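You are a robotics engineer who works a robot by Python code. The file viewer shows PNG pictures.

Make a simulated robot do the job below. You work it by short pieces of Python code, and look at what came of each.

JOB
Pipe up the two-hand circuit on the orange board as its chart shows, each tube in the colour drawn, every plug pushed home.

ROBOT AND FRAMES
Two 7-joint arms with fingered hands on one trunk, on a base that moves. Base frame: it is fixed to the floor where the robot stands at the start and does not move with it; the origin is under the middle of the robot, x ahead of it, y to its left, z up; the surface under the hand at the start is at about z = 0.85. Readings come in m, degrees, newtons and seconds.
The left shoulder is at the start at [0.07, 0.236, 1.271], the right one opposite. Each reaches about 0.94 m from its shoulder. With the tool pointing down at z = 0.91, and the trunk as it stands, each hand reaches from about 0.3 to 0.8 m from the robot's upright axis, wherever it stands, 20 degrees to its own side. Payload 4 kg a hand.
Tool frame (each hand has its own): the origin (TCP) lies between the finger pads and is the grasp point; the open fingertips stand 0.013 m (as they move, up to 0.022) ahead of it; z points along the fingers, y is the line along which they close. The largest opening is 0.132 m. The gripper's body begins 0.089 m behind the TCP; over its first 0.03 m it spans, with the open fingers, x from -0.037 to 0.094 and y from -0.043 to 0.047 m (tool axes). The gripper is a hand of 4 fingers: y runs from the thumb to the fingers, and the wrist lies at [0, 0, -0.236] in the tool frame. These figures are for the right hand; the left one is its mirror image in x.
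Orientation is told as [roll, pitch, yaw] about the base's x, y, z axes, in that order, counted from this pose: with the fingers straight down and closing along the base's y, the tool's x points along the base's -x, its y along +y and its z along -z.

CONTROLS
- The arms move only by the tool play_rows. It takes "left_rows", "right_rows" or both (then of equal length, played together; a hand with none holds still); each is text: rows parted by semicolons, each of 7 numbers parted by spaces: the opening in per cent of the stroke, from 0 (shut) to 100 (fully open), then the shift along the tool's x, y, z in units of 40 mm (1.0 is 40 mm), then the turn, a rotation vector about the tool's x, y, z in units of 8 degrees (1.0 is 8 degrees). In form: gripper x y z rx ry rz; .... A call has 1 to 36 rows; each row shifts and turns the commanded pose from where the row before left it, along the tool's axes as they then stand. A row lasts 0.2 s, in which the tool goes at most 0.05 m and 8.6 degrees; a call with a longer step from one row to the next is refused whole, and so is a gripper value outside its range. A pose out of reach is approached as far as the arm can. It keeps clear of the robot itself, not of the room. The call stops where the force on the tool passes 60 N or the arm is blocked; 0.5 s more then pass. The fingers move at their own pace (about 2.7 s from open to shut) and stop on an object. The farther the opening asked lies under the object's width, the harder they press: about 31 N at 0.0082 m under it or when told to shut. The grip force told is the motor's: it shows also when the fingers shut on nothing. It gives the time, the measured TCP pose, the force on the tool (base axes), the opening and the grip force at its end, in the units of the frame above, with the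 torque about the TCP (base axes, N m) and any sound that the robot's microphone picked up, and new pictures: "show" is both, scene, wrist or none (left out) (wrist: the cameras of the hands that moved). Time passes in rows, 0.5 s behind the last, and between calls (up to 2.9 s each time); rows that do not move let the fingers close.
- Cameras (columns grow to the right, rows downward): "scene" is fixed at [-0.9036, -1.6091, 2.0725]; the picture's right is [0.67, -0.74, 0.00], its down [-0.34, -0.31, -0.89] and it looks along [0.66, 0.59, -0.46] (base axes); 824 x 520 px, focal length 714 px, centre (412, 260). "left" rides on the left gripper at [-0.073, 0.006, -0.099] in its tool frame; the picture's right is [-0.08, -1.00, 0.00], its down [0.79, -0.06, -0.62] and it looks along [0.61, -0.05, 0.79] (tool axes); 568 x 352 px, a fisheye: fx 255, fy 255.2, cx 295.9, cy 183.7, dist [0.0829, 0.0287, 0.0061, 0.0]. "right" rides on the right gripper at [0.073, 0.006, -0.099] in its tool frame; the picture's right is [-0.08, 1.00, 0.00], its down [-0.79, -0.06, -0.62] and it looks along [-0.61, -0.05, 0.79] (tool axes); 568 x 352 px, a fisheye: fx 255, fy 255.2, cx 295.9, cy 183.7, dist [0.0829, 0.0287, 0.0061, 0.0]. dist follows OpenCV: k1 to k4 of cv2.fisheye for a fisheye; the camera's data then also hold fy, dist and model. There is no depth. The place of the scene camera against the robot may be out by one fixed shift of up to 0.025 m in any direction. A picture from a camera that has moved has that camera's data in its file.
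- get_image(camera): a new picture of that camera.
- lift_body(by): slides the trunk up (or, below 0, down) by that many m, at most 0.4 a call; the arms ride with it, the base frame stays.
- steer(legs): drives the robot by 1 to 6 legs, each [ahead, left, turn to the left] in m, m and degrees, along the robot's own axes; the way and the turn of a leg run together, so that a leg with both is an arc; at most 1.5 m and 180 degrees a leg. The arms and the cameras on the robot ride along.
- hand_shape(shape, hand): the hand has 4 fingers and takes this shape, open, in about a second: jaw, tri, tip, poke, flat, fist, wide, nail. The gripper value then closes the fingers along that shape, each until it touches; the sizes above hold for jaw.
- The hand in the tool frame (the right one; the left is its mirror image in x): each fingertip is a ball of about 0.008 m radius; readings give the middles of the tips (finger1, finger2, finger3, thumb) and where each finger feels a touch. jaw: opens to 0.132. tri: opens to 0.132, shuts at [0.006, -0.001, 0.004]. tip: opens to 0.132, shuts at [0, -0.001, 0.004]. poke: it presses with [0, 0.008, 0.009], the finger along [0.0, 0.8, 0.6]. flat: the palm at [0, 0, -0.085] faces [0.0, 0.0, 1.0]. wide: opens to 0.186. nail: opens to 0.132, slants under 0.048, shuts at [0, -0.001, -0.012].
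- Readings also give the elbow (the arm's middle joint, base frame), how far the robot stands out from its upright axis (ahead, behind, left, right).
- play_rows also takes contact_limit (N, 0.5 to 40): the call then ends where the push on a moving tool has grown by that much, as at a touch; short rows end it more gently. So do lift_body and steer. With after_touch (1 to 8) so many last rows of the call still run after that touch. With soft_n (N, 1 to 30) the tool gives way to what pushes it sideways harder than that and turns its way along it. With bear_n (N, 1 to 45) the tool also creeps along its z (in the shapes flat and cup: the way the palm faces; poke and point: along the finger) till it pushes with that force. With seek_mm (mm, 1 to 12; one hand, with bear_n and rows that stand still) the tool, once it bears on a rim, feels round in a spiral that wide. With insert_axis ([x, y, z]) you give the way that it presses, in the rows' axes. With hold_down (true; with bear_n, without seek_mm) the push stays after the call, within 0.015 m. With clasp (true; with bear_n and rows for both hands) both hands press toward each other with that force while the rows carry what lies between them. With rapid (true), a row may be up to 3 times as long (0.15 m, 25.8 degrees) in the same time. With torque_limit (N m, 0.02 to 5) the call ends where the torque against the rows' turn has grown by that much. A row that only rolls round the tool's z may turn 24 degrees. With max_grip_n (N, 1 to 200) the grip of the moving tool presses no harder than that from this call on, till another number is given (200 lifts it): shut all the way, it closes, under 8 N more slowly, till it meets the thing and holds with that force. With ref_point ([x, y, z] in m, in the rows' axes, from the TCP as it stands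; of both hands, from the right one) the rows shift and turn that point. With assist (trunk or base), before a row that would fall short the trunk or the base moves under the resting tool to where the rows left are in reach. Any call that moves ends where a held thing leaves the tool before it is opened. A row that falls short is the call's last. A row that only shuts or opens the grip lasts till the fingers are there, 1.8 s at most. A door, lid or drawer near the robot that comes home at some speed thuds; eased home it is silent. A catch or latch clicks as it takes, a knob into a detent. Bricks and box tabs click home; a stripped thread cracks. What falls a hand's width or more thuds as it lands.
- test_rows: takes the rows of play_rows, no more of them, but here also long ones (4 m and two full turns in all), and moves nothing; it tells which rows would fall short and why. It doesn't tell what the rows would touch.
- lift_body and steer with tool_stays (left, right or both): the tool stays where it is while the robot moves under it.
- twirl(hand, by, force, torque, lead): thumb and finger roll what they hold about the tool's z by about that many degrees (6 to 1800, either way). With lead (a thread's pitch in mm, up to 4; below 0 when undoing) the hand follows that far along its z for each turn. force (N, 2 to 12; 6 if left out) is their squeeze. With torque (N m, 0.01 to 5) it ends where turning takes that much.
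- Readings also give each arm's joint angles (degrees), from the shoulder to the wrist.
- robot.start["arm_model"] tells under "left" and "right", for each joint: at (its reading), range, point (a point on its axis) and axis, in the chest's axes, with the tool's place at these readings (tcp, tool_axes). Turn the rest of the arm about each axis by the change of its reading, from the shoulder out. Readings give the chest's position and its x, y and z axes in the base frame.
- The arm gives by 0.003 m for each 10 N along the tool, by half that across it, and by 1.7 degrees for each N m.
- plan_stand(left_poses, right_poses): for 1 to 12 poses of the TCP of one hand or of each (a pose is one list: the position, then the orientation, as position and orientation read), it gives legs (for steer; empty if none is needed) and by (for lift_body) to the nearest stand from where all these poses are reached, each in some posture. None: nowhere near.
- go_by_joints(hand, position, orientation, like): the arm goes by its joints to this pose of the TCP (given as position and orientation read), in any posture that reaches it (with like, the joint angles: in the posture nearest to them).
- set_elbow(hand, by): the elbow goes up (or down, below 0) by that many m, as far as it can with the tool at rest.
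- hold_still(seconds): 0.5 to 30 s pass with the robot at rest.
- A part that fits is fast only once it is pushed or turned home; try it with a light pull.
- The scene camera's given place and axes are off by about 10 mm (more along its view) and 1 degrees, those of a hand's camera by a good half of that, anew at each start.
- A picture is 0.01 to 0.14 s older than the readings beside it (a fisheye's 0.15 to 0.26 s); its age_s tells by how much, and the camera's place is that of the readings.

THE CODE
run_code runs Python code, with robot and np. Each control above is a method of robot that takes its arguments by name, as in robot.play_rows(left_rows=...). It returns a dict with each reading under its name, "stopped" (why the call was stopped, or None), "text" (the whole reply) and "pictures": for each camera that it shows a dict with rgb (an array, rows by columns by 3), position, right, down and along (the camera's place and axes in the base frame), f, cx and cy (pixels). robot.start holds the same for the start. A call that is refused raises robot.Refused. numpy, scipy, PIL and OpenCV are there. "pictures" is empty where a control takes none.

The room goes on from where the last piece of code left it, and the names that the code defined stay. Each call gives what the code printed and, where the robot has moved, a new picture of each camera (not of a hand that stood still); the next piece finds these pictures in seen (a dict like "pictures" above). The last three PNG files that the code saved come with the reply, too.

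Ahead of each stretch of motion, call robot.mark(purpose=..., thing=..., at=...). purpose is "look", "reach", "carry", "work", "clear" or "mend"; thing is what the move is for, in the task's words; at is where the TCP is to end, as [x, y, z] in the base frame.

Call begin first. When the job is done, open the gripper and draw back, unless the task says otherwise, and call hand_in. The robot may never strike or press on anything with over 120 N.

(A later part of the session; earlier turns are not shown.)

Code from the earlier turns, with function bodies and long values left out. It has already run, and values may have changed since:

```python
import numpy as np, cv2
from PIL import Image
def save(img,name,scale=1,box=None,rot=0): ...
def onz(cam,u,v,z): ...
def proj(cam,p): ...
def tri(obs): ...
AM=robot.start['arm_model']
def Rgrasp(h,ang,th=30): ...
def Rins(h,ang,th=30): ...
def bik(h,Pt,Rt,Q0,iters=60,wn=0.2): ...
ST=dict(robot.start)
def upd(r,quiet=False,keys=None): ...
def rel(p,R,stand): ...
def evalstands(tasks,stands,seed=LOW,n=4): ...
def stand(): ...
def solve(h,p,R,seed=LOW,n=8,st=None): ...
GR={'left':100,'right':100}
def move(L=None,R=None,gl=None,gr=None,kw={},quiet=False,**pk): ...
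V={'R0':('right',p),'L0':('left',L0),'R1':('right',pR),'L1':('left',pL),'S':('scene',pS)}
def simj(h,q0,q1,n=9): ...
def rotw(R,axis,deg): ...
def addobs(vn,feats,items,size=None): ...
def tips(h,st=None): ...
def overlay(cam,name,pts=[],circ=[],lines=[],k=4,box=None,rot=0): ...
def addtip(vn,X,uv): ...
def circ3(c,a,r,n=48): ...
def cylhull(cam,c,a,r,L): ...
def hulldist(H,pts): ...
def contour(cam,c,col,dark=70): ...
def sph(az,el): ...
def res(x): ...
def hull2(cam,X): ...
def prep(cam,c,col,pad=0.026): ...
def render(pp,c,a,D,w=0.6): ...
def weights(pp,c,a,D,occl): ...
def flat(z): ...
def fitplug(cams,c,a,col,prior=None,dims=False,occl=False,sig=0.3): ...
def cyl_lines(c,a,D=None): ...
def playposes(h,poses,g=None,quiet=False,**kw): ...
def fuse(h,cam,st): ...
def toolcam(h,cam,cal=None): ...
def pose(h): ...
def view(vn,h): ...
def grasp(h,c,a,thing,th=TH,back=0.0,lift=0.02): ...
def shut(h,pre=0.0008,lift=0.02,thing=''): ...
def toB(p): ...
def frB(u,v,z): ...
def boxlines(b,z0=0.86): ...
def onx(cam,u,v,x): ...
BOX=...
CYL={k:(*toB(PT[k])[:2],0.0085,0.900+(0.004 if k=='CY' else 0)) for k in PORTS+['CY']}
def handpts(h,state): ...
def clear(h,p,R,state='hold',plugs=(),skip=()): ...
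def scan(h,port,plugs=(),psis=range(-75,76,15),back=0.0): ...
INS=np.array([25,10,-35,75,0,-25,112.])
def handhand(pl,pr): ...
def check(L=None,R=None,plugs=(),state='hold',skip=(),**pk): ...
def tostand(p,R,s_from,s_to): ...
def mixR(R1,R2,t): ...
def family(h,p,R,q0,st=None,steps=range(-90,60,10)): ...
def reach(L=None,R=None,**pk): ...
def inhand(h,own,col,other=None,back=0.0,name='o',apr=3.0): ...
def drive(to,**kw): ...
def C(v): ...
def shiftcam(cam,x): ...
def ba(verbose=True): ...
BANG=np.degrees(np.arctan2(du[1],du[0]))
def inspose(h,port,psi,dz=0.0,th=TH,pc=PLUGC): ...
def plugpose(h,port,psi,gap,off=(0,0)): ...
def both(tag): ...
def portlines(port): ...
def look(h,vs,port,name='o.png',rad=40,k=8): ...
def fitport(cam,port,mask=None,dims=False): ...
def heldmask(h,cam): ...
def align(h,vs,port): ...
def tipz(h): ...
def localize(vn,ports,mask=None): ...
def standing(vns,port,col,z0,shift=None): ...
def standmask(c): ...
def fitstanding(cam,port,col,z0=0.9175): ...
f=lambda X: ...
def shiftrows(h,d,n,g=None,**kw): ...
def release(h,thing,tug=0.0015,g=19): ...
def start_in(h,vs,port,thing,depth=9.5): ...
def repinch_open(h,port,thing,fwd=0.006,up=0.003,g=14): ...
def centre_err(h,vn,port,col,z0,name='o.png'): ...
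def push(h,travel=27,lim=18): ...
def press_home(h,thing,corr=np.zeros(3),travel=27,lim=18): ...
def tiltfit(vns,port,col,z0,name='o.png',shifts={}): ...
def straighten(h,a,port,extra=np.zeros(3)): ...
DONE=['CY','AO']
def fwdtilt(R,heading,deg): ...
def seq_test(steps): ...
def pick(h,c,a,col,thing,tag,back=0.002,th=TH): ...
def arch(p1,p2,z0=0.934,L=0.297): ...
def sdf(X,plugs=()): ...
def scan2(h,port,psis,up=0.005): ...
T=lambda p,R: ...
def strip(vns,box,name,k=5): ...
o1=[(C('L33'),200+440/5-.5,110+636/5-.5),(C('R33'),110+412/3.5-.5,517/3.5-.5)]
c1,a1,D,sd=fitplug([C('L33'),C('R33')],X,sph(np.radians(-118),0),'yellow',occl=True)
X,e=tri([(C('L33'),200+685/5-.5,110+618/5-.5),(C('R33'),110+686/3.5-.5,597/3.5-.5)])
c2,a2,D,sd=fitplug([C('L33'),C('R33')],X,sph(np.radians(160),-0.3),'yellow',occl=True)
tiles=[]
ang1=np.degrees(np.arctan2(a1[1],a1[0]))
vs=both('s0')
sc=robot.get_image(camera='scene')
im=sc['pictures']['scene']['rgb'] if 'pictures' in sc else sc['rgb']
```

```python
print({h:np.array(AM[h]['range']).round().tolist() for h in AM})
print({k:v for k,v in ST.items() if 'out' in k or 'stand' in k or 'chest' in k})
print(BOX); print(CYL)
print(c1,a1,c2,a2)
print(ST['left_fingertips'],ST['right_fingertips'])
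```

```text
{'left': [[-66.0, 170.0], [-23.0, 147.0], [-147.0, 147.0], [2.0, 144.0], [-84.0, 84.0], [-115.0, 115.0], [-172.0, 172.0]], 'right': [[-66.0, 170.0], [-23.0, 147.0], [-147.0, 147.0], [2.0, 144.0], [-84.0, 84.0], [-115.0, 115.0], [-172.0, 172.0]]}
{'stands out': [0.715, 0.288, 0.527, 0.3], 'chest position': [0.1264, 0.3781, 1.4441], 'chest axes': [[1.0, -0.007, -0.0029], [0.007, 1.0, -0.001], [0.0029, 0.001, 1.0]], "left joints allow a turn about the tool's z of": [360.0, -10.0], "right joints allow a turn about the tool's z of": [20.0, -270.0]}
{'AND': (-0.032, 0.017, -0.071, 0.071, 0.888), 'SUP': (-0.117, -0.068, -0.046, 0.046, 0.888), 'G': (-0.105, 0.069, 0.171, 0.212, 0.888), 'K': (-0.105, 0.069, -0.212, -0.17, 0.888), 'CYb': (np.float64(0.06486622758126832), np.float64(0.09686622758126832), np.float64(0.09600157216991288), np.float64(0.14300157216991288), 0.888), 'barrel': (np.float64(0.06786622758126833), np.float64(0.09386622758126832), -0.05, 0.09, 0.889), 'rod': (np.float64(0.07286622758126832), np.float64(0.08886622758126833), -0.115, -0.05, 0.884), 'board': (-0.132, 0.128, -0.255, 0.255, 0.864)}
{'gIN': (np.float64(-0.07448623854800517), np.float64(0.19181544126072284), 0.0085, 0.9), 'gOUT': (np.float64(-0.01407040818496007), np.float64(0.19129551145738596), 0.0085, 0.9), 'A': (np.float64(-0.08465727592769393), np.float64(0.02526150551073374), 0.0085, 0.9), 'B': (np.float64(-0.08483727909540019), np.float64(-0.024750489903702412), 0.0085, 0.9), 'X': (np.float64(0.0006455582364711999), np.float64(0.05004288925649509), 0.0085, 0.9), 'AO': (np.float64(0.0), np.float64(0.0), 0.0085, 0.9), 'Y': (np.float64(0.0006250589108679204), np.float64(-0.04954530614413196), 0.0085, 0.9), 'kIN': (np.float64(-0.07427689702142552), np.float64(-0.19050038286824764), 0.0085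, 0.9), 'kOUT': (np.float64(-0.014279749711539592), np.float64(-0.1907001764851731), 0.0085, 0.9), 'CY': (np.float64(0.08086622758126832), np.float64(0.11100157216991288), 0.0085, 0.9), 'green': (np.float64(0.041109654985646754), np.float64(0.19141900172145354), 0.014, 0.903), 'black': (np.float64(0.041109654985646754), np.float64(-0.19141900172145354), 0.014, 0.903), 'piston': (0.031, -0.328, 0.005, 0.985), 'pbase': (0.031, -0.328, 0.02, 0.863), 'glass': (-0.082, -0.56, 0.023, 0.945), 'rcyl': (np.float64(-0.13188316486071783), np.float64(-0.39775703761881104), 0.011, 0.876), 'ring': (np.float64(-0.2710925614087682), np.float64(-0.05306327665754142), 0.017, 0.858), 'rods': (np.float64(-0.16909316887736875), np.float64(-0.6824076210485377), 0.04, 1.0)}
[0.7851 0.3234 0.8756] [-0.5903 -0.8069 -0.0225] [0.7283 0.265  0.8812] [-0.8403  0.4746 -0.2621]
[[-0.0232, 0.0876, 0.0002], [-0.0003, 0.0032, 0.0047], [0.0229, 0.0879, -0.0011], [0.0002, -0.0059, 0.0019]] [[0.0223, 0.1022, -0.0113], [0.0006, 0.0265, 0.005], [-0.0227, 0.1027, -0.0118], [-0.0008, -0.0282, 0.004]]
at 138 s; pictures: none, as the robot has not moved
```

```python
angP1=np.degrees(np.arctan2(a1[1],a1[0]));print(angP1)
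UP=np.array([20,70,-60,90,0,-60,-70.]);UP2=np.array([40,80,-100,90,-30,70,-70.])
def multi(h,p,R,st,n=60,seed=0):
    rs=np.random.RandomState(seed);rg=np.array(AM[h]['range']);Q0=rg[:,0]+(rg[:,1]-rg[:,0])*rs.uniform(.15,.85,(n,7))
    pr,Rr=rel(p,R,st);Q,err,mg,pts=bik(h,np.tile(pr,(n,1)),np.tile(Rr,(n,1,1)),Q0,iters=90)
    ok=err<0.002;out=[]
    for i in np.argsort(-mg):
        if ok[i] and all(np.abs(Q[i]-o[0]).max()>45 for o in out): out.append((Q[i].round(),round(mg[i]),round(pts[i,3,2]+st[3],2)))
    return out
for h in ('left','right'):
  for st in [stand(),(0.2,0.3755,-0.5,1.44),(0.2,0.3755,-30,1.44),(0.15,0.45,-35,1.44),(0.15,0.25,-10,1.44),(0.2,0.25,-20,1.38)]:
    for th in (0,20):
        o=multi(h,c1,Rgrasp(h,angP1,th),st)
        print(h,np.round(st,2),th,[(q.astype(int).tolist(),m,e) for q,m,e in o[:3]])
```

```text
-126.18608200121224
left [ 0.13  0.38 -0.5   1.44] 0 []
left [ 0.13  0.38 -0.5   1.44] 20 []
left [ 0.2   0.38 -0.5   1.44] 0 [([51, -13, -39, 24, -55, -63, -129], 10, np.float64(1.25)), ([70, -22, -135, 22, -56, 24, -67], 1, np.float64(1.31)), ([35, -23, -20, 40, 33, -79, 141], 0, np.float64(1.2))]
left [ 0.2   0.38 -0.5   1.44] 20 [([52, -14, -2, 13, -37, -70, -168], 4, np.float64(1.26)), ([70, -16, -146, 21, -33, 52, -56], 1, np.float64(1.3)), ([43, -23, 7, 29, 21, -81, 137], 0, np.float64(1.23))]
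left [  0.2    0.38 -30.     1.44] 0 [([68, 35, -100, 75, -63, -12, -57], 21, np.float64(1.32)), ([18, 2, -12, 76, 59, -96, 126], 19, np.float64(1.12)), ([19, -1, 15, 74, -65, -96, -135], 19, np.float64(1.12))]
left [  0.2    0.38 -30.     1.44] 20 [([63, 42, -94, 70, -55, 8, -71], 29, np.float64(1.31)), ([21, -6, 15, 72, 45, -101, 118], 14, np.float64(1.13)), ([76, -13, 122, 65, 71, -8, 27], 10, np.float64(1.34))]
left [  0.15   0.45 -35.     1.44] 0 [([69, 27, -100, 56, -63, -5, -62], 21, np.float64(1.32)), ([31, -4, 0, 57, 60, -86, 121], 19, np.float64(1.16)), ([32, 9, 2, 54, -67, -83, -121], 17, np.float64(1.17))]
left [  0.15   0.45 -35.     1.44] 20 [([65, 33, -96, 51, -56, 16, -73], 28, np.float64(1.31)), ([35, -6, 24, 53, 51, -91, 112], 17, np.float64(1.18)), ([70, -6, 111, 40, 73, -12, 48], 11, np.float64(1.31))]
left [  0.15   0.25 -10.     1.44] 0 [([69, 15, -101, 46, -64, -4, -85], 20, np.float64(1.31)), ([32, -8, -6, 54, 47, -85, 117], 15, np.float64(1.17)), ([44, 10, -24, 42, -71, -65, -126], 13, np.float64(1.21))]
left [  0.15   0.25 -10.     1.44] 20 [([70, 9, -122, 25, -55, 40, -88], 23, np.float64(1.31)), ([42, -8, 17, 39, 36, -90, 112], 15, np.float64(1.2)), ([51, 7, 4, 15, -59, -69, -158], 13, np.float64(1.25))]
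left [  0.2    0.25 -20.     1.38] 0 [([77, 42, -105, 86, -66, -8, -62], 18, np.float64(1.31)), ([15, 10, -13, 90, 45, -108, 131], 7, np.float64(1.06)), ([20, -11, 29, 87, -63, -111, -160], 4, np.float64(1.07))]
left [  0.2    0.25 -20.     1.38] 20 [([72, 47, -100, 76, -61, 13, -76], 23, np.float64(1.3)), ([86, -11, 127, 73, 72, 3, 10], 12, np.float64(1.34)), ([20, -2, 14, 82, 28, -113, 125], 2, np.float64(1.06))]
right [ 0.13  0.38 -0.5   1.44] 0 [([50, -12, -15, 21, -14, -72, 67], 11, np.float64(1.25))]
right [ 0.13  0.38 -0.5   1.44] 20 []
right [ 0.2   0.38 -0.5   1.44] 0 [([40, -3, -24, 45, -63, -76, 118], 20, np.float64(1.19)), ([28, -8, -16, 60, -19, -89, 72], 15, np.float64(1.15)), ([27, -12, -20, 58, 26, -88, 33], 11, np.float64(1.15))]
right [ 0.2   0.38 -0.5   1.44] 20 [([50, -17, -25, 17, -5, -87, 68], 6, np.float64(1.25))]
right [  0.2    0.38 -30.     1.44] 0 []
right [  0.2    0.38 -30.     1.44] 20 []
right [  0.15   0.45 -35.     1.44] 0 []
right [  0.15   0.45 -35.     1.44] 20 []
right [  0.15   0.25 -10.     1.44] 0 []
right [  0.15   0.25 -10.     1.44] 20 []
right [  0.2    0.25 -20.     1.38] 0 []
right [  0.2    0.25 -20.     1.38] 20 []
at 138 s; pictures: none, as the robot has not moved
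```

```python
def RinsB(h,psi,th): return Rins(h,psi+BANG,th)
tasks=[('left',c1,Rgrasp('left',angP1,0)),('left',c1,Rgrasp('left',angP1,15)),
       ('left',frB(-0.08,0.17,1.19),RinsB('left',-75,45)),
       ('right',frB(-0.06,0.06,0.97),RinsB('right',-5,25)),
       ('right',)+inspose('right','X',-12,dz=0.005),
       ('left',)+inspose('left','gOUT',-45,dz=0.005,th=15)]
stands=[(x,y,a,z) for x in (0.12,0.16,0.2) for y in (0.2,0.25,0.3,0.35,0.4) for a in (0,-8,-16,-24) for z in (1.38,1.44)]
S1,Q1=evalstands(tasks[:2],stands,seed=np.array([32,-8,-6,54,47,-85,117.]),n=4)
S2,Q2=evalstands(tasks[2:],stands,seed=INS,n=4)
S=np.c_[S1,S2];Q=np.concatenate([Q1,Q2],1)
for i in np.argsort(-S.min(1))[:12]: print(stands[i],S[i].round())
i=np.argmax(S.min(1));print(Q[i].round())
for th in (0,10,15,20,25):
    for psi in (-30,-45,-60,-75,-90):
        pc=np.array([0,-0.001,-0.006])
        p1,R=inspose('left','gOUT',psi,dz=0.010,th=th,pc=pc);p2,R=inspose('left','gOUT',psi,dz=0.0,th=th,pc=pc)
        print(th,psi,clear('left',p1,R,'hold',DONE,['gOUT'])[:2],clear('left',p2,R,'hold',DONE,['gOUT'])[:2])
```

```text
(0.16, 0.35, -16, 1.38) [16. 14. 13. 21. 15. 56.]
(0.12, 0.35, -16, 1.38) [14. 12. 17. 21. 12. 55.]
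(0.16, 0.3, -8, 1.38) [14. 11. 18. 15. 14. 54.]
(0.2, 0.35, -16, 1.44) [15. 11. 15. 22. 14. 58.]
(0.12, 0.4, -24, 1.38) [17. 16. 13. 21. 10. 55.]
(0.16, 0.35, -16, 1.44) [12. 10. 19. 21. 11. 57.]
(0.16, 0.4, -24, 1.44) [14. 12. 14. 22. 10. 57.]
(0.2, 0.4, -24, 1.44) [17. 12. 10. 24. 15. 56.]
(0.12, 0.3, -8, 1.38) [10. 10. 18. 17. 13. 55.]
(0.16, 0.3, -16, 1.38) [13.  9. 17. 15.  9. 55.]
(0.2, 0.3, -8, 1.38) [12.  9. 15. 14. 13. 55.]
(0.16, 0.25, -8, 1.38) [16. 12. 18. 10.  9. 53.]
[[  33.   -5.  -21.   62.   59.  -99.  122.]
 [  36.   -9.   -3.   56.   56. -101.  111.]
 [  68.   62.  -54.  108.  -67.   14.  159.]
 [  18.   -2.  -67.   85.   63.  -42.   94.]
 [  26.   -8.  -69.   62.   58.  -40.  112.]
 [   2.   33.  -13.   84.  -28.   10.  114.]]
0 -30 [(7.8, 'G', 'body'), (8.1, 'gIN', 'th')] [(-1.6, 'gIN', 'th'), (2.0, 'G', 'body')]
0 -45 [(8.5, 'gIN', 'th'), (16.2, 'board', 'body')] [(-1.5, 'gIN', 'th'), (6.9, 'board', 'body')]
0 -60 [(9.4, 'G', 'sp-1'), (9.5, 'gIN', 'th')] [(-0.5, 'gIN', 'th'), (5.4, 'G', 'sp-1')]
0 -75 [(1.8, 'G', 'sp-1'), (6.9, 'green', 'sp-1')] [(-8.2, 'G', 'sp-1'), (4.3, 'gIN', 'th')]
0 -90 [(-1.5, 'green', 'sp-1'), (0.3, 'G', 'sp-1')] [(-9.7, 'G', 'sp-1'), (-1.5, 'green', 'sp-1')]
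10 -30 [(17.6, 'gIN', 'th'), (22.2, 'G', 'body')] [(7.8, 'gIN', 'th'), (13.9, 'G', 'th')]
10 -45 [(15.4, 'gIN', 'th'), (23.7, 'green', 'mid')] [(5.5, 'gIN', 'th'), (13.9, 'G', 'th')]
10 -60 [(11.8, 'G', 'sp-1'), (14.7, 'gIN', 'th')] [(4.8, 'gIN', 'th'), (8.9, 'G', 'sp-1')]
10 -75 [(1.5, 'G', 'sp-1'), (8.9, 'green', 'sp-1')] [(-8.5, 'G', 'sp-1'), (8.0, 'gIN', 'th')]
10 -90 [(0.4, 'green', 'sp-1'), (1.5, 'G', 'sp-1')] [(-8.2, 'G', 'sp-1'), (0.4, 'green', 'sp-1')]
15 -30 [(21.8, 'gIN', 'th'), (23.2, 'G', 'th')] [(12.0, 'gIN', 'th'), (13.2, 'G', 'th')]
15 -45 [(18.0, 'gIN', 'th'), (23.2, 'G', 'th')] [(8.3, 'gIN', 'th'), (13.2, 'G', 'th')]
15 -60 [(13.2, 'G', 'sp-1'), (17.0, 'gIN', 'th')] [(7.1, 'gIN', 'th'), (10.8, 'G', 'sp-1')]
15 -75 [(1.2, 'G', 'sp-1'), (9.8, 'green', 'sp-1')] [(-8.8, 'G', 'sp-1'), (9.8, 'gIN', 'th')]
15 -90 [(1.3, 'G', 'sp-1'), (1.3, 'green', 'sp-1')] [(-8.1, 'G', 'sp-1'), (1.3, 'green', 'sp-1')]
20 -30 [(22.4, 'G', 'th'), (23.6, 'green', 'mid')] [(12.4, 'G', 'th'), (16.1, 'gIN', 'th')]
20 -45 [(20.4, 'gIN', 'th'), (22.4, 'G', 'th')] [(11.0, 'gIN', 'th'), (12.4, 'G', 'th')]
20 -60 [(14.9, 'G', 'sp-1'), (19.0, 'gIN', 'th')] [(9.3, 'gIN', 'th'), (12.4, 'G', 'th')]
20 -75 [(1.2, 'G', 'sp-1'), (10.8, 'green', 'sp-1')] [(-7.6, 'G', 'sp-1'), (10.8, 'green', 'sp-1')]
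20 -90 [(1.2, 'G', 'sp-1'), (2.2, 'green', 'sp-1')] [(-8.1, 'G', 'sp-1'), (2.2, 'green', 'sp-1')]
25 -30 [(21.7, 'G', 'th'), (23.4, 'green', 'mid')] [(11.7, 'G', 'th'), (17.4, 'board', 'sp-1')]
25 -45 [(21.7, 'G', 'th'), (22.7, 'gIN', 'th')] [(11.7, 'G', 'th'), (13.3, 'gIN', 'th')]
25 -60 [(16.6, 'G', 'sp-1'), (20.9, 'gIN', 'th')] [(11.5, 'gIN', 'th'), (11.7, 'G', 'th')]
25 -75 [(1.8, 'G', 'sp-1'), (11.9, 'green', 'sp-1')] [(-5.6, 'G', 'sp-1'), (11.9, 'green', 'sp-1')]
25 -90 [(1.3, 'G', 'sp-1'), (3.0, 'green', 'sp-1')] [(-8.0, 'G', 'sp-1'), (3.0, 'green', 'sp-1')]
at 138 s; pictures: none, as the robot has not moved
```

```python
S_to=(0.19,0.35,-16)
s0=stand()
# where the hands will ride to
for h in ('left','right'):
    for t in (0.25,0.5,0.75,1):
        s=[s0[i]+(S_to[i]-s0[i])*t for i in range(3)]
        p,R=tostand(*pose(h),s,s0)
        print(h,t,p.round(3),clear(h,p,R,'open',DONE)[:2])
robot.mark(purpose='mend',thing='yellow tube lying on the board: stand for its plug',at=(c1+[0,0,0.06]).tolist())
r=drive(S_to)
r=upd(robot.hand_shape(shape='nail',hand='left'));GR['left']=100
print(ST['left_fingertips'],ST['left_width'])
vs=both('n0')
Image.fromarray(C(vs['left'])['rgb']).resize((1420,880),Image.LANCZOS).save('l.png')
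```

```text
left 0.25 [0.766 0.308 1.171] [(147.1, 'redarch', 'mid'), (242.4, 'PCY', 'sp-1')]
left 0.5 [0.777 0.259 1.171] [(122.5, 'redarch', 'sp-1'), (224.9, 'PCY', 'sp-1')]
left 0.75 [0.784 0.211 1.171] [(98.6, 'redarch', 'sp-1'), (210.9, 'chart', 'sp-1')]
left 1 [0.789 0.164 1.171] [(96.1, 'redarch', 'sp-1'), (196.6, 'chart', 'sp-1')]
right 0.25 [0.706 0.24  0.97 ] [(60.6, 'A', 'mid'), (68.0, 'SUP', 'sp-1')]
right 0.5 [0.712 0.195 0.97 ] [(59.1, 'B', 'mid'), (59.4, 'A', 'th')]
right 0.75 [0.715 0.152 0.97 ] [(59.5, 'B', 'th'), (67.6, 'redarch', 'th')]
right 1 [0.716 0.11  0.97 ] [(66.5, 'K', 'sp-1'), (69.7, 'B', 'th')]
leg [  0.067  -0.016 -15.5  ]
t 139.4 stopped None
  left [0.789, 0.1666, 1.1712] [-0.7, -64.9, -64.4] F [-0.2, -0.7, -0.5] T [-0.01, 0.05, -0.01] w 0.0 g 30.7 q [67, 44, -86, 109, -14, -20, 167]
  right [0.7147, 0.1112, 0.9696] [0.2, 60.1, 143.8] F [0.4, 0.6, -0.1] T [0.01, -0.03, -0.04] w 0.0365 g 0.1 q [3, -4, -45, 89, 68, -30, 86]
(0.1839, 0.3526, -15.7, 1.444)
t 140.3 stopped None
  left [0.7879, 0.1679, 1.1705] [-0.7, -64.9, -64.4] F [-0.1, 0.3, -0.8] T [-0.01, -0.05, 0.05] w 0.1223 g 0.1 q [67, 44, -86, 109, -14, -20, 167]
  right [0.7144, 0.1125, 0.9693] [0.2, 60.2, 143.8] F [0.1, 0.5, 0.1] T [0.01, -0.04, -0.01] w 0.0365 g 0.1 q [3, -4, -45, 88, 68, -30, 86]
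[[-0.0225, 0.1016, -0.0109], [0.0001, 0.0674, 0.008], [0.0225, 0.1021, -0.012], [-0.0001, -0.0689, 0.006]] 0.1223
at 140 s; pictures: scene, right, left, l.png
```

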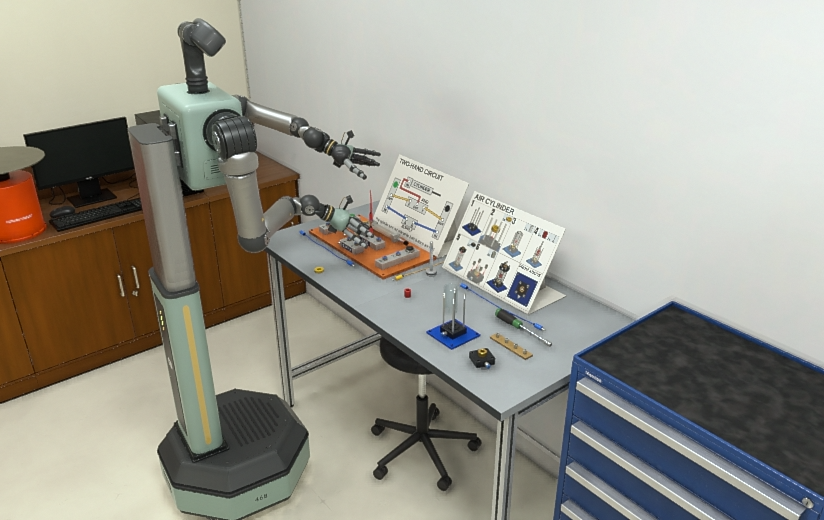

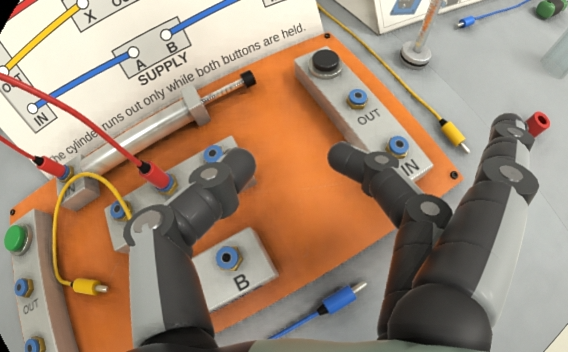

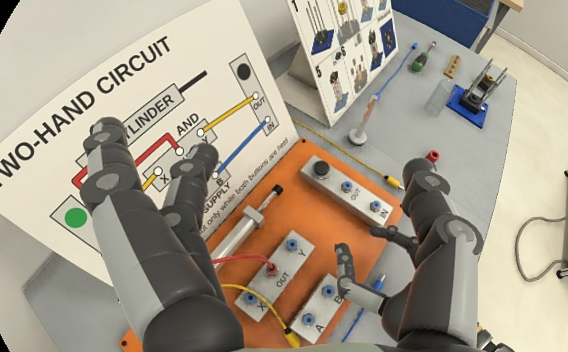

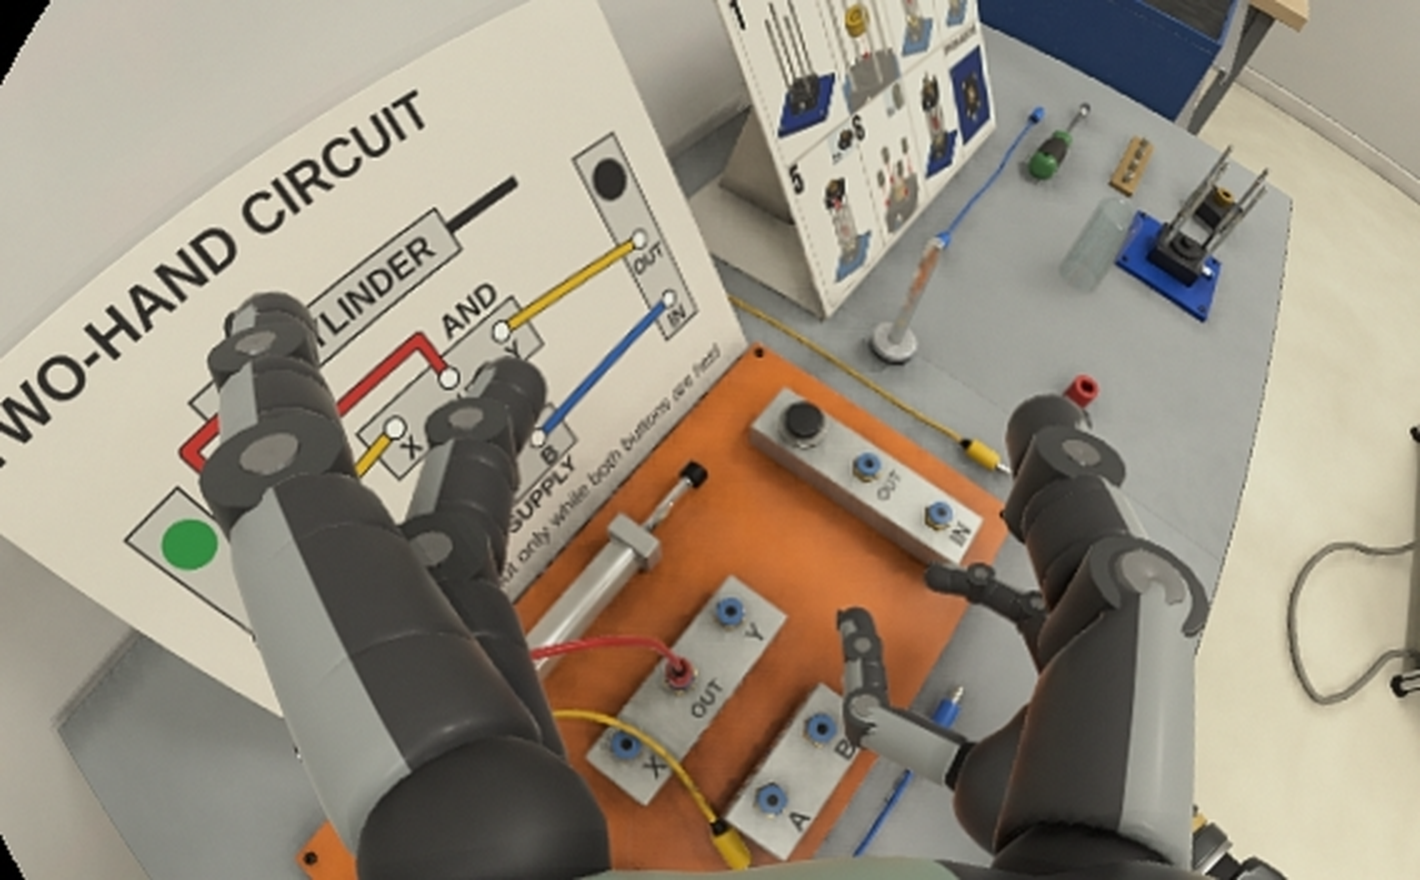

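```python
THN=12
Rg=Rgrasp('left',angP1,THN)
pL=c1+np.array([0,0,0.055])
Lw=[(np.array([0.755,0.275,1.13]),Rins('left',-5,58)),(np.array([0.77,0.315,1.02]),mixR(Rins('left',-5,58),Rg,0.8)),(pL,Rg)]
Rw=[(frB(-0.16,0.02,0.985),RinsB('right',12,28))]
check(Lw,Rw,plugs=DONE,state='open')
print(clear('left',c1+[0,0,-0.006],Rg,'open',DONE)[:5])
```

```text
0 d 0.219 el [87, 85] (91, 'th', 'cam') [(92.7, 'redarch', 'sp-1'), (67.6, 'B', 'th')]
1 d 0.218 el [84, 85] (92, 'th', 'cam') [(92.4, 'redarch', 'sp-1'), (66.2, 'B', 'th')]
2 d 0.217 el [80, 85] (93, 'th', 'cam') [(98.6, 'redarch', 'sp-1'), (64.9, 'B', 'th')]
3 d 0.214 el [76, 85] (93, 'th', 'cam') [(109.5, 'redarch', 'sp-1'), (63.8, 'B', 'th')]
4 d 0.212 el [72, 85] (93, 'th', 'cam') [(114.9, 'redarch', 'mid'), (63.4, 'B', 'th')]
5 d 0.208 el [69, 85] (92, 'th', 'cam') [(115.2, 'redarch', 'mid'), (63.7, 'B', 'th')]
6 d 0.204 el [65, 85] (92, 'th', 'cam') [(116.3, 'redarch', 'mid'), (64.4, 'B', 'th')]
7 d 0.200 el [62, 85] (93, 'th', 'cam') [(116.4, 'redarch', 'th'), (65.6, 'B', 'th')]
8 d 0.196 el [58, 85] (94, 'th', 'cam') [(111.4, 'redarch', 'th'), (67.3, 'B', 'th')]
9 d 0.191 el [54, 86] (99, 'th', 'cam') [(106.6, 'redarch', 'th'), (69.7, 'B', 'th')]
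10 d 0.185 el [50, 86] (107, 'th', 'cam') [(101.6, 'redarch', 'th'), (72.7, 'B', 'th')]
11 d 0.178 el [45, 86] (115, 'th', 'cam') [(95.7, 'redarch', 'th'), (75.3, 'B', 'mid')]
12 d 0.171 el [41, 86] (120, 'body', 'cam') [(89.4, 'redarch', 'th'), (76.8, 'B', 'mid')]
13 d 0.163 el [36, 86] (122, 'body', 'cam') [(82.5, 'redarch', 'th'), (78.8, 'B', 'mid')]
14 d 0.155 el [31, 86] (116, 'sp-1', 'th') [(73.0, 'redarch', 'th'), (81.2, 'B', 'mid')]
15 d 0.148 el [26, 86] (105, 'sp-1', 'th') [(61.8, 'redarch', 'th'), (84.0, 'B', 'mid')]
16 d 0.144 el [22, 86] (97, 'sp-1', 'th') [(50.1, 'redarch', 'th'), (87.2, 'B', 'mid')]
17 d 0.143 el [18, 86] (94, 'sp-1', 'th') [(46.3, 'redarch', 'th'), (89.9, 'SUP', 'mid')]
18 d 0.154 el [14, 86] (98, 'sp-1', 'th') [(53.5, 'redarch', 'th'), (90.9, 'SUP', 'sp-1')]
19 d 0.164 el [13, 87] (103, 'sp-1', 'th') [(41.3, 'G', 'sp+1'), (90.2, 'SUP', 'sp-1')]
every row is in reach
[(-7.3, 'board', 'mid'), (-6.6, 'G', 'sp+1'), (1.7, 'gIN', 'sp+1'), (30.8, 'AND', 'th'), (35.6, 'gOUT', 'cam')]
at 140 s; pictures: scene
```

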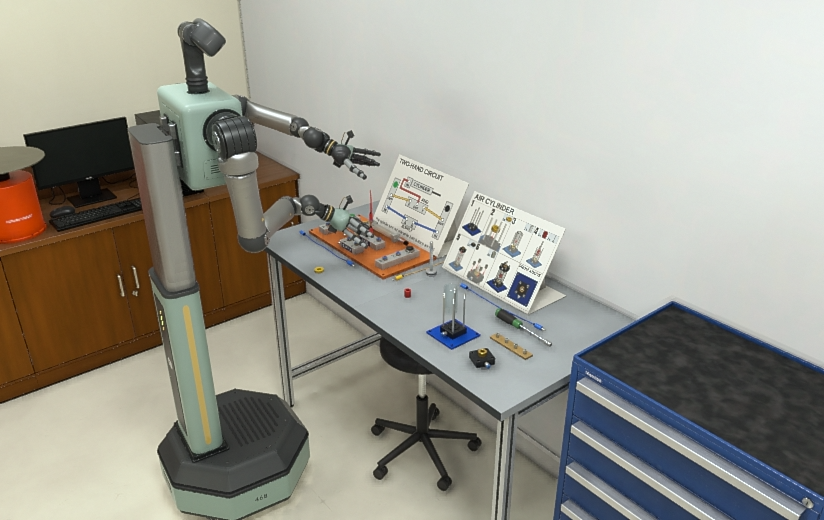

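```python
Rg=Rgrasp('left',angP1+8,THN)
Lw[-1]=(c1+np.array([0,0,0.045]),Rg)
print(reach(Lw,Rw))
robot.mark(purpose='mend',thing='plug of the dropped yellow tube',at=Lw[-1][0].tolist())
r=move(Lw,Rw,gl=20,gr=28)
print(ST['left_fingertips'],ST['left_width'])
vs=both('n1')
Image.fromarray(C(vs['left'])['rgb']).resize((1420,880),Image.LANCZOS).save('l.png')
Image.fromarray(C(vs['right'])['rgb']).resize((1420,880),Image.LANCZOS).save('r.png')
```

```text
every row is in reach
t 148.1 stopped None
  left [0.7844, 0.3235, 0.9196] [-0.1, 12.0, 61.5] F [0.3, 0.2, 0.5] T [0.01, 0.02, 0.02] w 0.0268 g 0.1 q [23, -10, 2, 74, 13, -100, 157]
  right [0.6497, 0.2354, 0.9856] [-0.1, 61.8, -177.2] F [0.5, 0.3, -0.4] T [0.01, 0.0, -0.03] w 0.0365 g 0.0 q [-6, 18, -56, 111, 38, -34, 92]
   {"left joints allow a turn about the tool's z of": [360.0, -70.0], "right joints allow a turn about the tool's z of": [100.0, -310.0], 'the left upper arm leant on something, up to 18 N': ''}
   err left [-0.7  0.1 -1. ] mm 0.3 deg
   err right [ 0.5 -0.1  0.6] mm 0.2 deg
[[-0.023, 0.1013, -0.0109], [0.0003, 0.0208, -0.0107], [0.0218, 0.1016, -0.0119], [0.0004, -0.0233, -0.0129]] 0.0268
at 148 s; pictures: scene, right, left, l.png, r.png
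```

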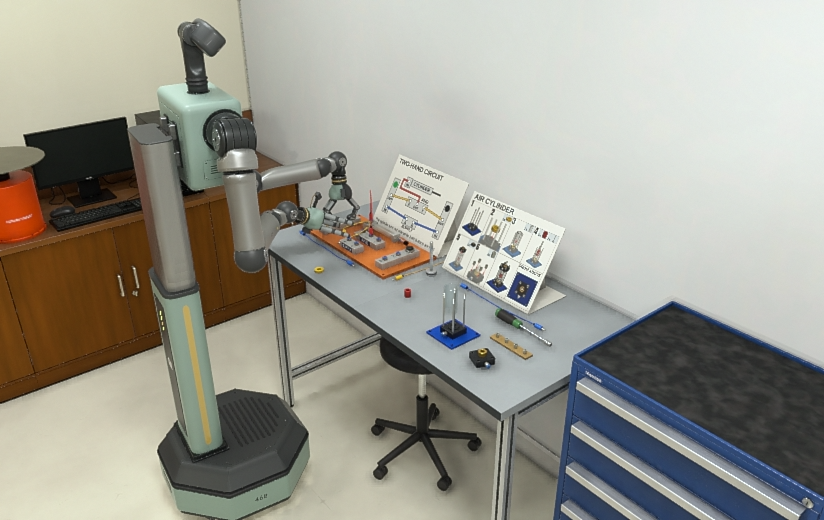

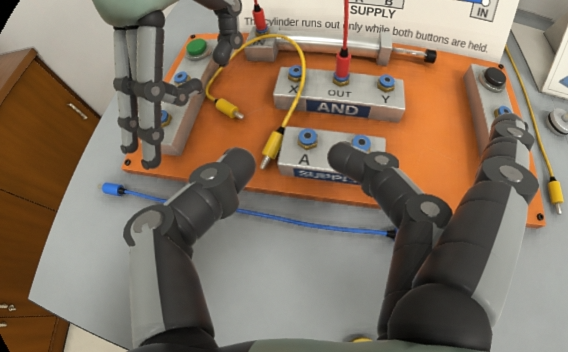

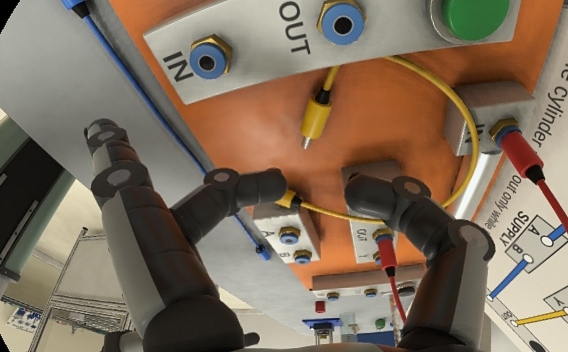

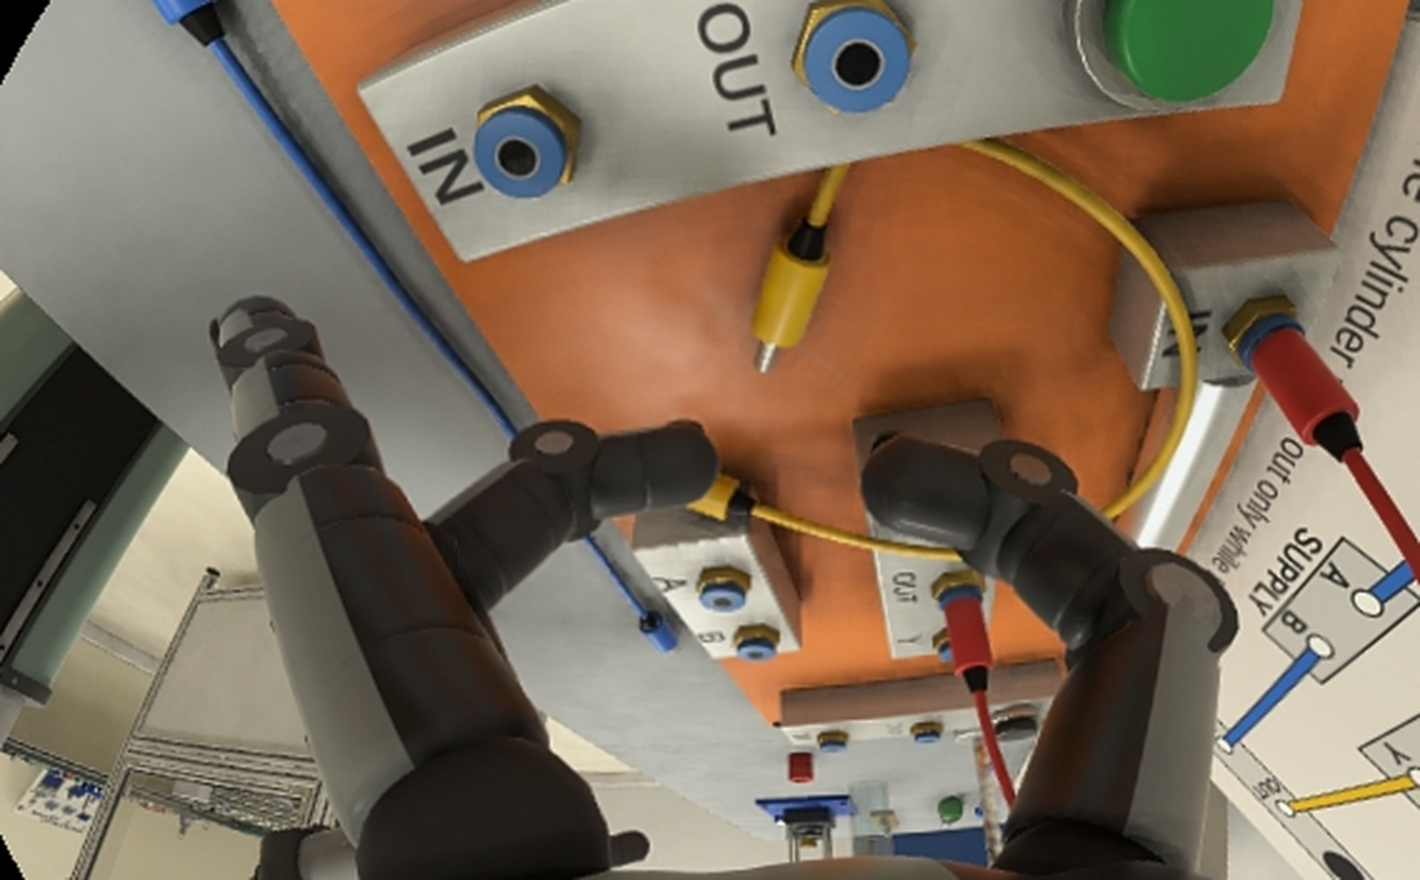

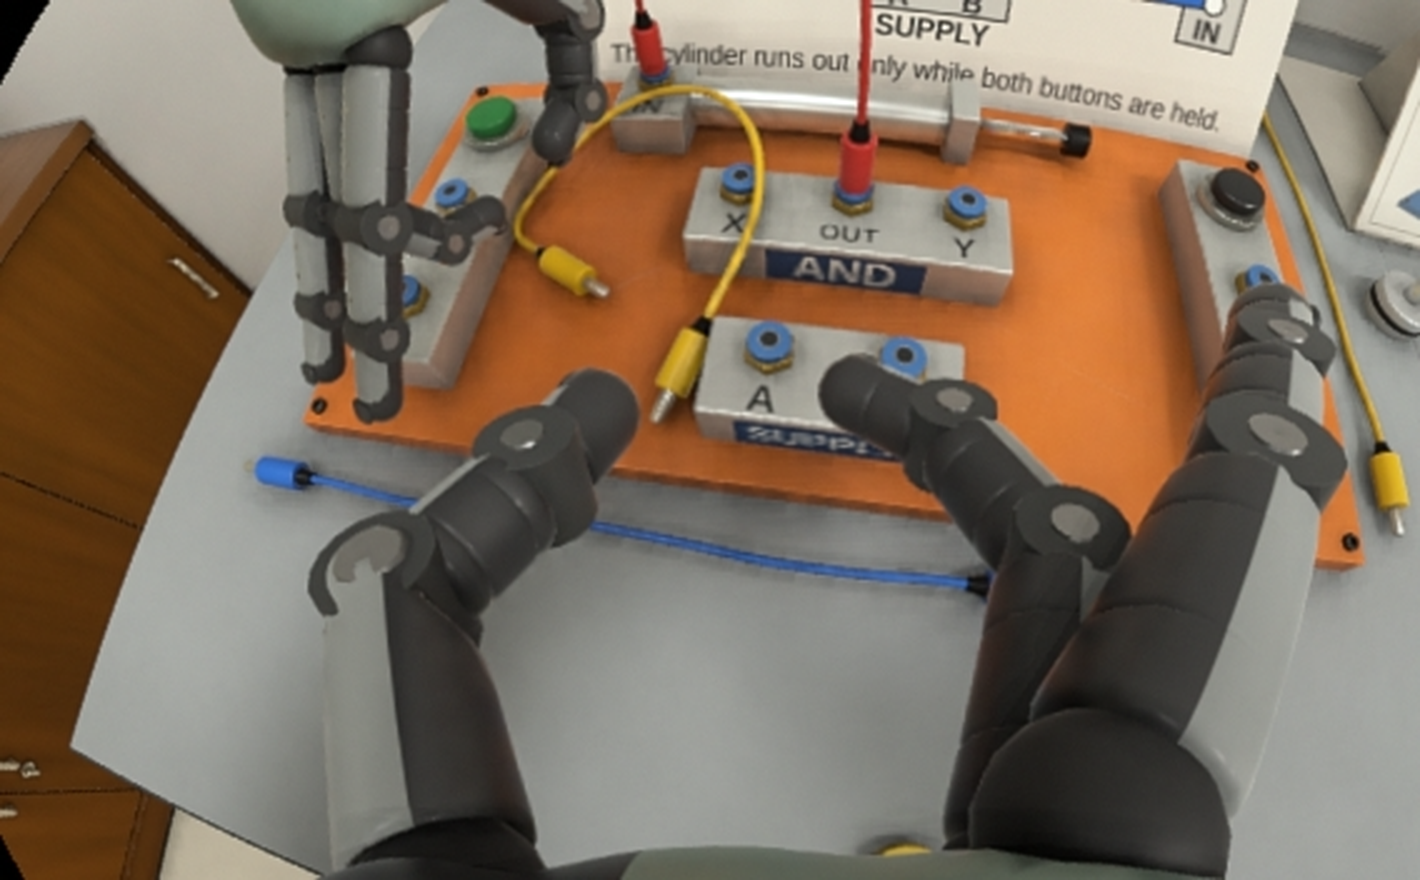

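```python
print(r['text'])
for q,m,e in family('left',c1+[0,0,-0.01],Rg,ST['left_joint angles'],steps=range(-60,50,10)): print(q.round(),round(m),(e+[0,0,0]).round(3))
sh=localize(vs['left'],['gIN','gOUT']);print(sh)
sh2=localize(vs['right'],['A','Y']);print(sh2)
cl,cr=C(vs['left']),C(vs['right'])
cl=dict(cl);cl['position']=cl['position']-sh;cr=dict(cr);cr['position']=cr['position']-sh2
c1n,a1n,D,sd=fitplug([cl,cr],c1,a1,'yellow');print(c1n,a1n,sd,toB(c1n))
overlay(cl,'o.png',[c1n],[],cyl_lines(c1n,a1n),box=(260,60,380,180),k=6)
im=sc=robot.get_image(camera='scene')['pictures']['scene']['rgb'];save(im,'sc.png',5,box=(180,90,400,290))
```

```text
t: 148.1
left_position: [0.7844, 0.3235, 0.9196]
left_orientation: [-0.1, 12.0, 61.5]
left_force: [0.3, 0.2, 0.5]
left_wrist_torque: [0.01, 0.02, 0.02]
left_width: 0.0268
left_finger_force: 0.1
left_shape: nail
left_fingertips: [[-0.023, 0.1013, -0.0109], [0.0003, 0.0208, -0.0107], [0.0218, 0.1016, -0.0119], [0.0004, -0.0233, -0.0129]]
left_joint angles: [23.3, -9.9, 1.7, 74.0, 13.1, -99.5, 156.7]
left_elbow: [0.4566, 0.4608, 1.142]
right_position: [0.6497, 0.2354, 0.9856]
right_orientation: [-0.1, 61.8, -177.2]
right_force: [0.5, 0.3, -0.4]
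right_wrist_torque: [0.01, 0.0, -0.03]
right_width: 0.0365
right_finger_force: 0.0
right_shape: tip
right_fingertips: [[0.0223, 0.1022, -0.0113], [0.0006, 0.0265, 0.005], [-0.0227, 0.1027, -0.0118], [-0.0008, -0.0282, 0.004]]
right_joint angles: [-6.0, 17.6, -55.6, 111.4, 38.0, -33.8, 91.9]
right_elbow: [0.1517, 0.0315, 1.107]
left joints allow a turn about the tool's z of: [360.0, -70.0]
right joints allow a turn about the tool's z of: [100.0, -310.0]
the left upper arm leant on something, up to 18 N
trunk travel left (down, up): [-0.924, 0.016]
robot x, y, heading: [0.1838, 0.3528, -15.6]
stands out: [0.663, 0.288, 0.302, 0.389]
chest position: [0.1873, 0.3499, 1.4438]
chest axes: [[0.963, -0.2696, -0.0025], [0.2696, 0.963, 0.0], [0.0024, -0.0007, 1.0]]
[ 27.  -6.  10.  58. -37. -88. 199.] -27 [ 0.253  0.203 -0.292]
port shifts {'gIN': [-0.8, -2.3], 'gOUT': [0.4, -1.9]}
[-0.0002 -0.0021  0.    ]
port shifts {'A': [-0.1, 0.1], 'Y': [-0.6, -0.8]}
[-0.0003 -0.0003  0.    ]
[0.7875 0.3243 0.8716] [-0.6136 -0.7891  0.0272] [0.044  0.0954 0.1317 0.0911 0.2097] [-0.0374  0.1295  0.8716]
at 148 s; pictures: o.png, sc.png
```

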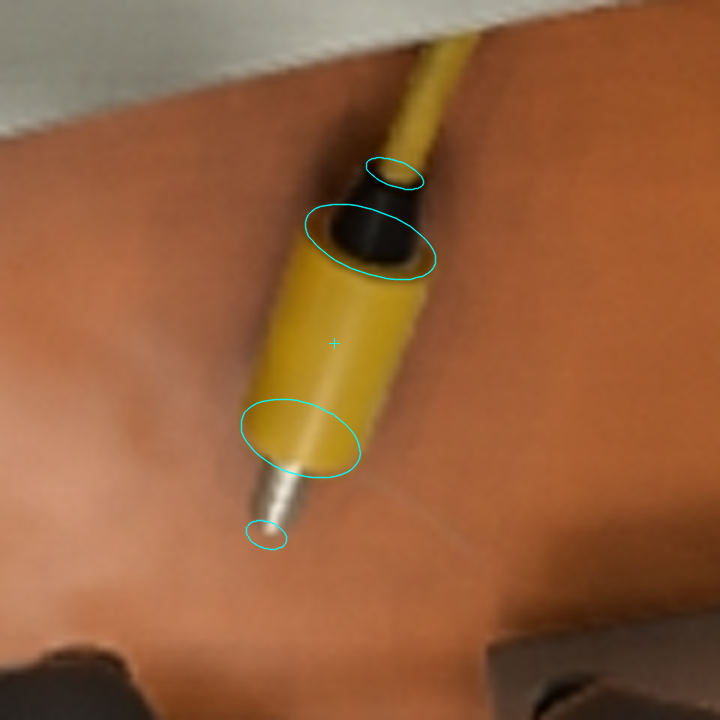

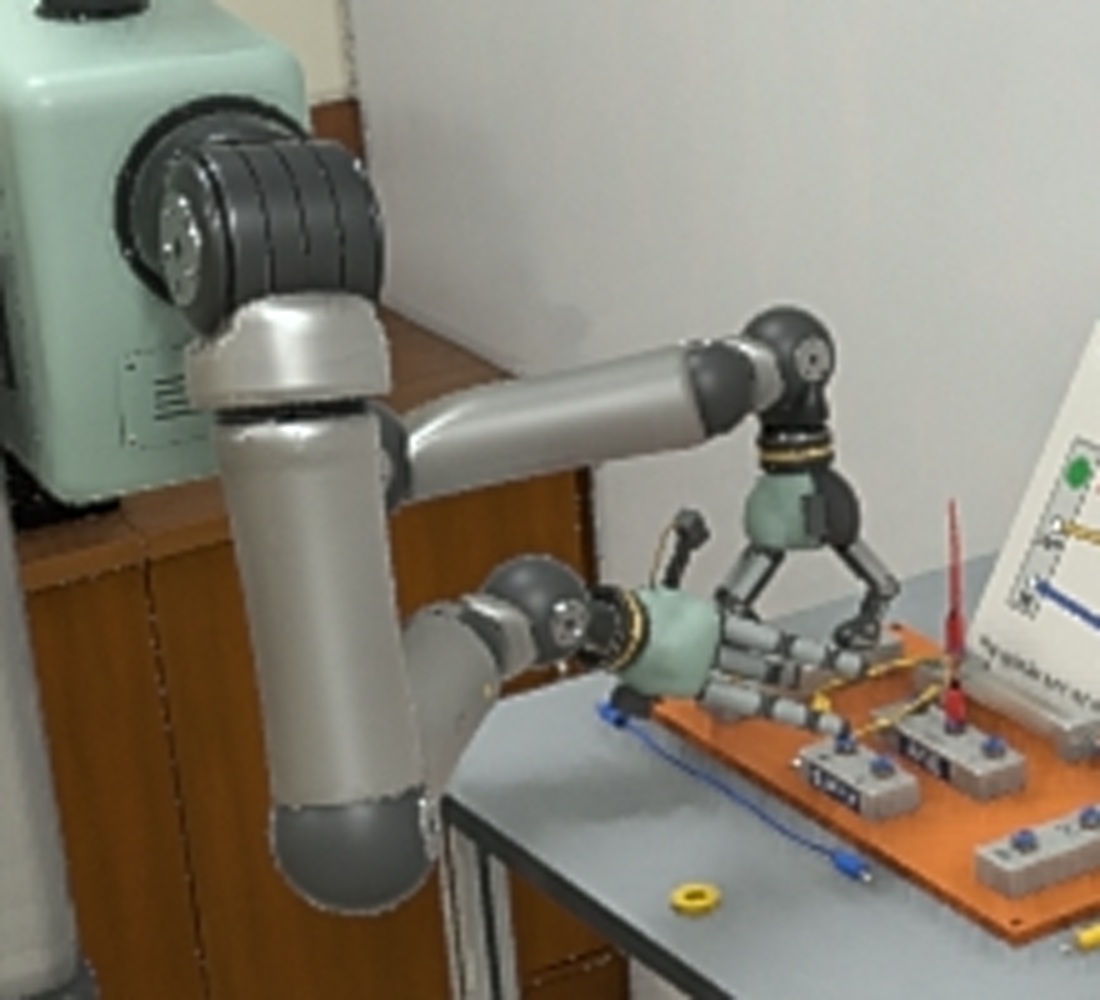

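```python
for uv in [(466,261),(359,92),(1283,101)]:
    print(toB(onz(cl,uv[0]/2.5-0.3,uv[1]/2.5-0.3,0.888)).round(4))
for uv in [(305,412),(1360,548)]: print('board',toB(onz(cr,uv[0]/2.5-0.3,uv[1]/2.5-0.3,0.8645)).round(4))
pt,Rt=cl['tool'];pt=pt-sh
P_,N=handpts('left','open')
circ=[(pt+Rt@p[:3],p[3]) for p,n in zip(P_[::6],N[::6]) if n[:2]=='sp']
circ=[(pt+Rt@np.array([x,y,z]),r_) for x in (-0.0225,0.0225) for y,z,r_ in [(0.101,-0.011,0.008),(0.087,-0.031,0.009),(0.066,-0.058,0.011)]]+[(pt+Rt@t,0.008) for t in cl['ft'][[1,3]]]
overlay(cr,'o.png',[],circ,[],box=(90,0,270,180),k=6)
overlay(cl,'o2.png',[],circ,[],box=(60,100,460,260),k=4)
```

```text
[-0.1041  0.1695  0.888 ]
[-0.1051  0.2121  0.888 ]
[0.0742 0.1694 0.888 ]
board [-0.1244  0.2499  0.8645]
board [-0.1237 -0.2474  0.8645]
at 148 s; pictures: o.png, o2.png
```

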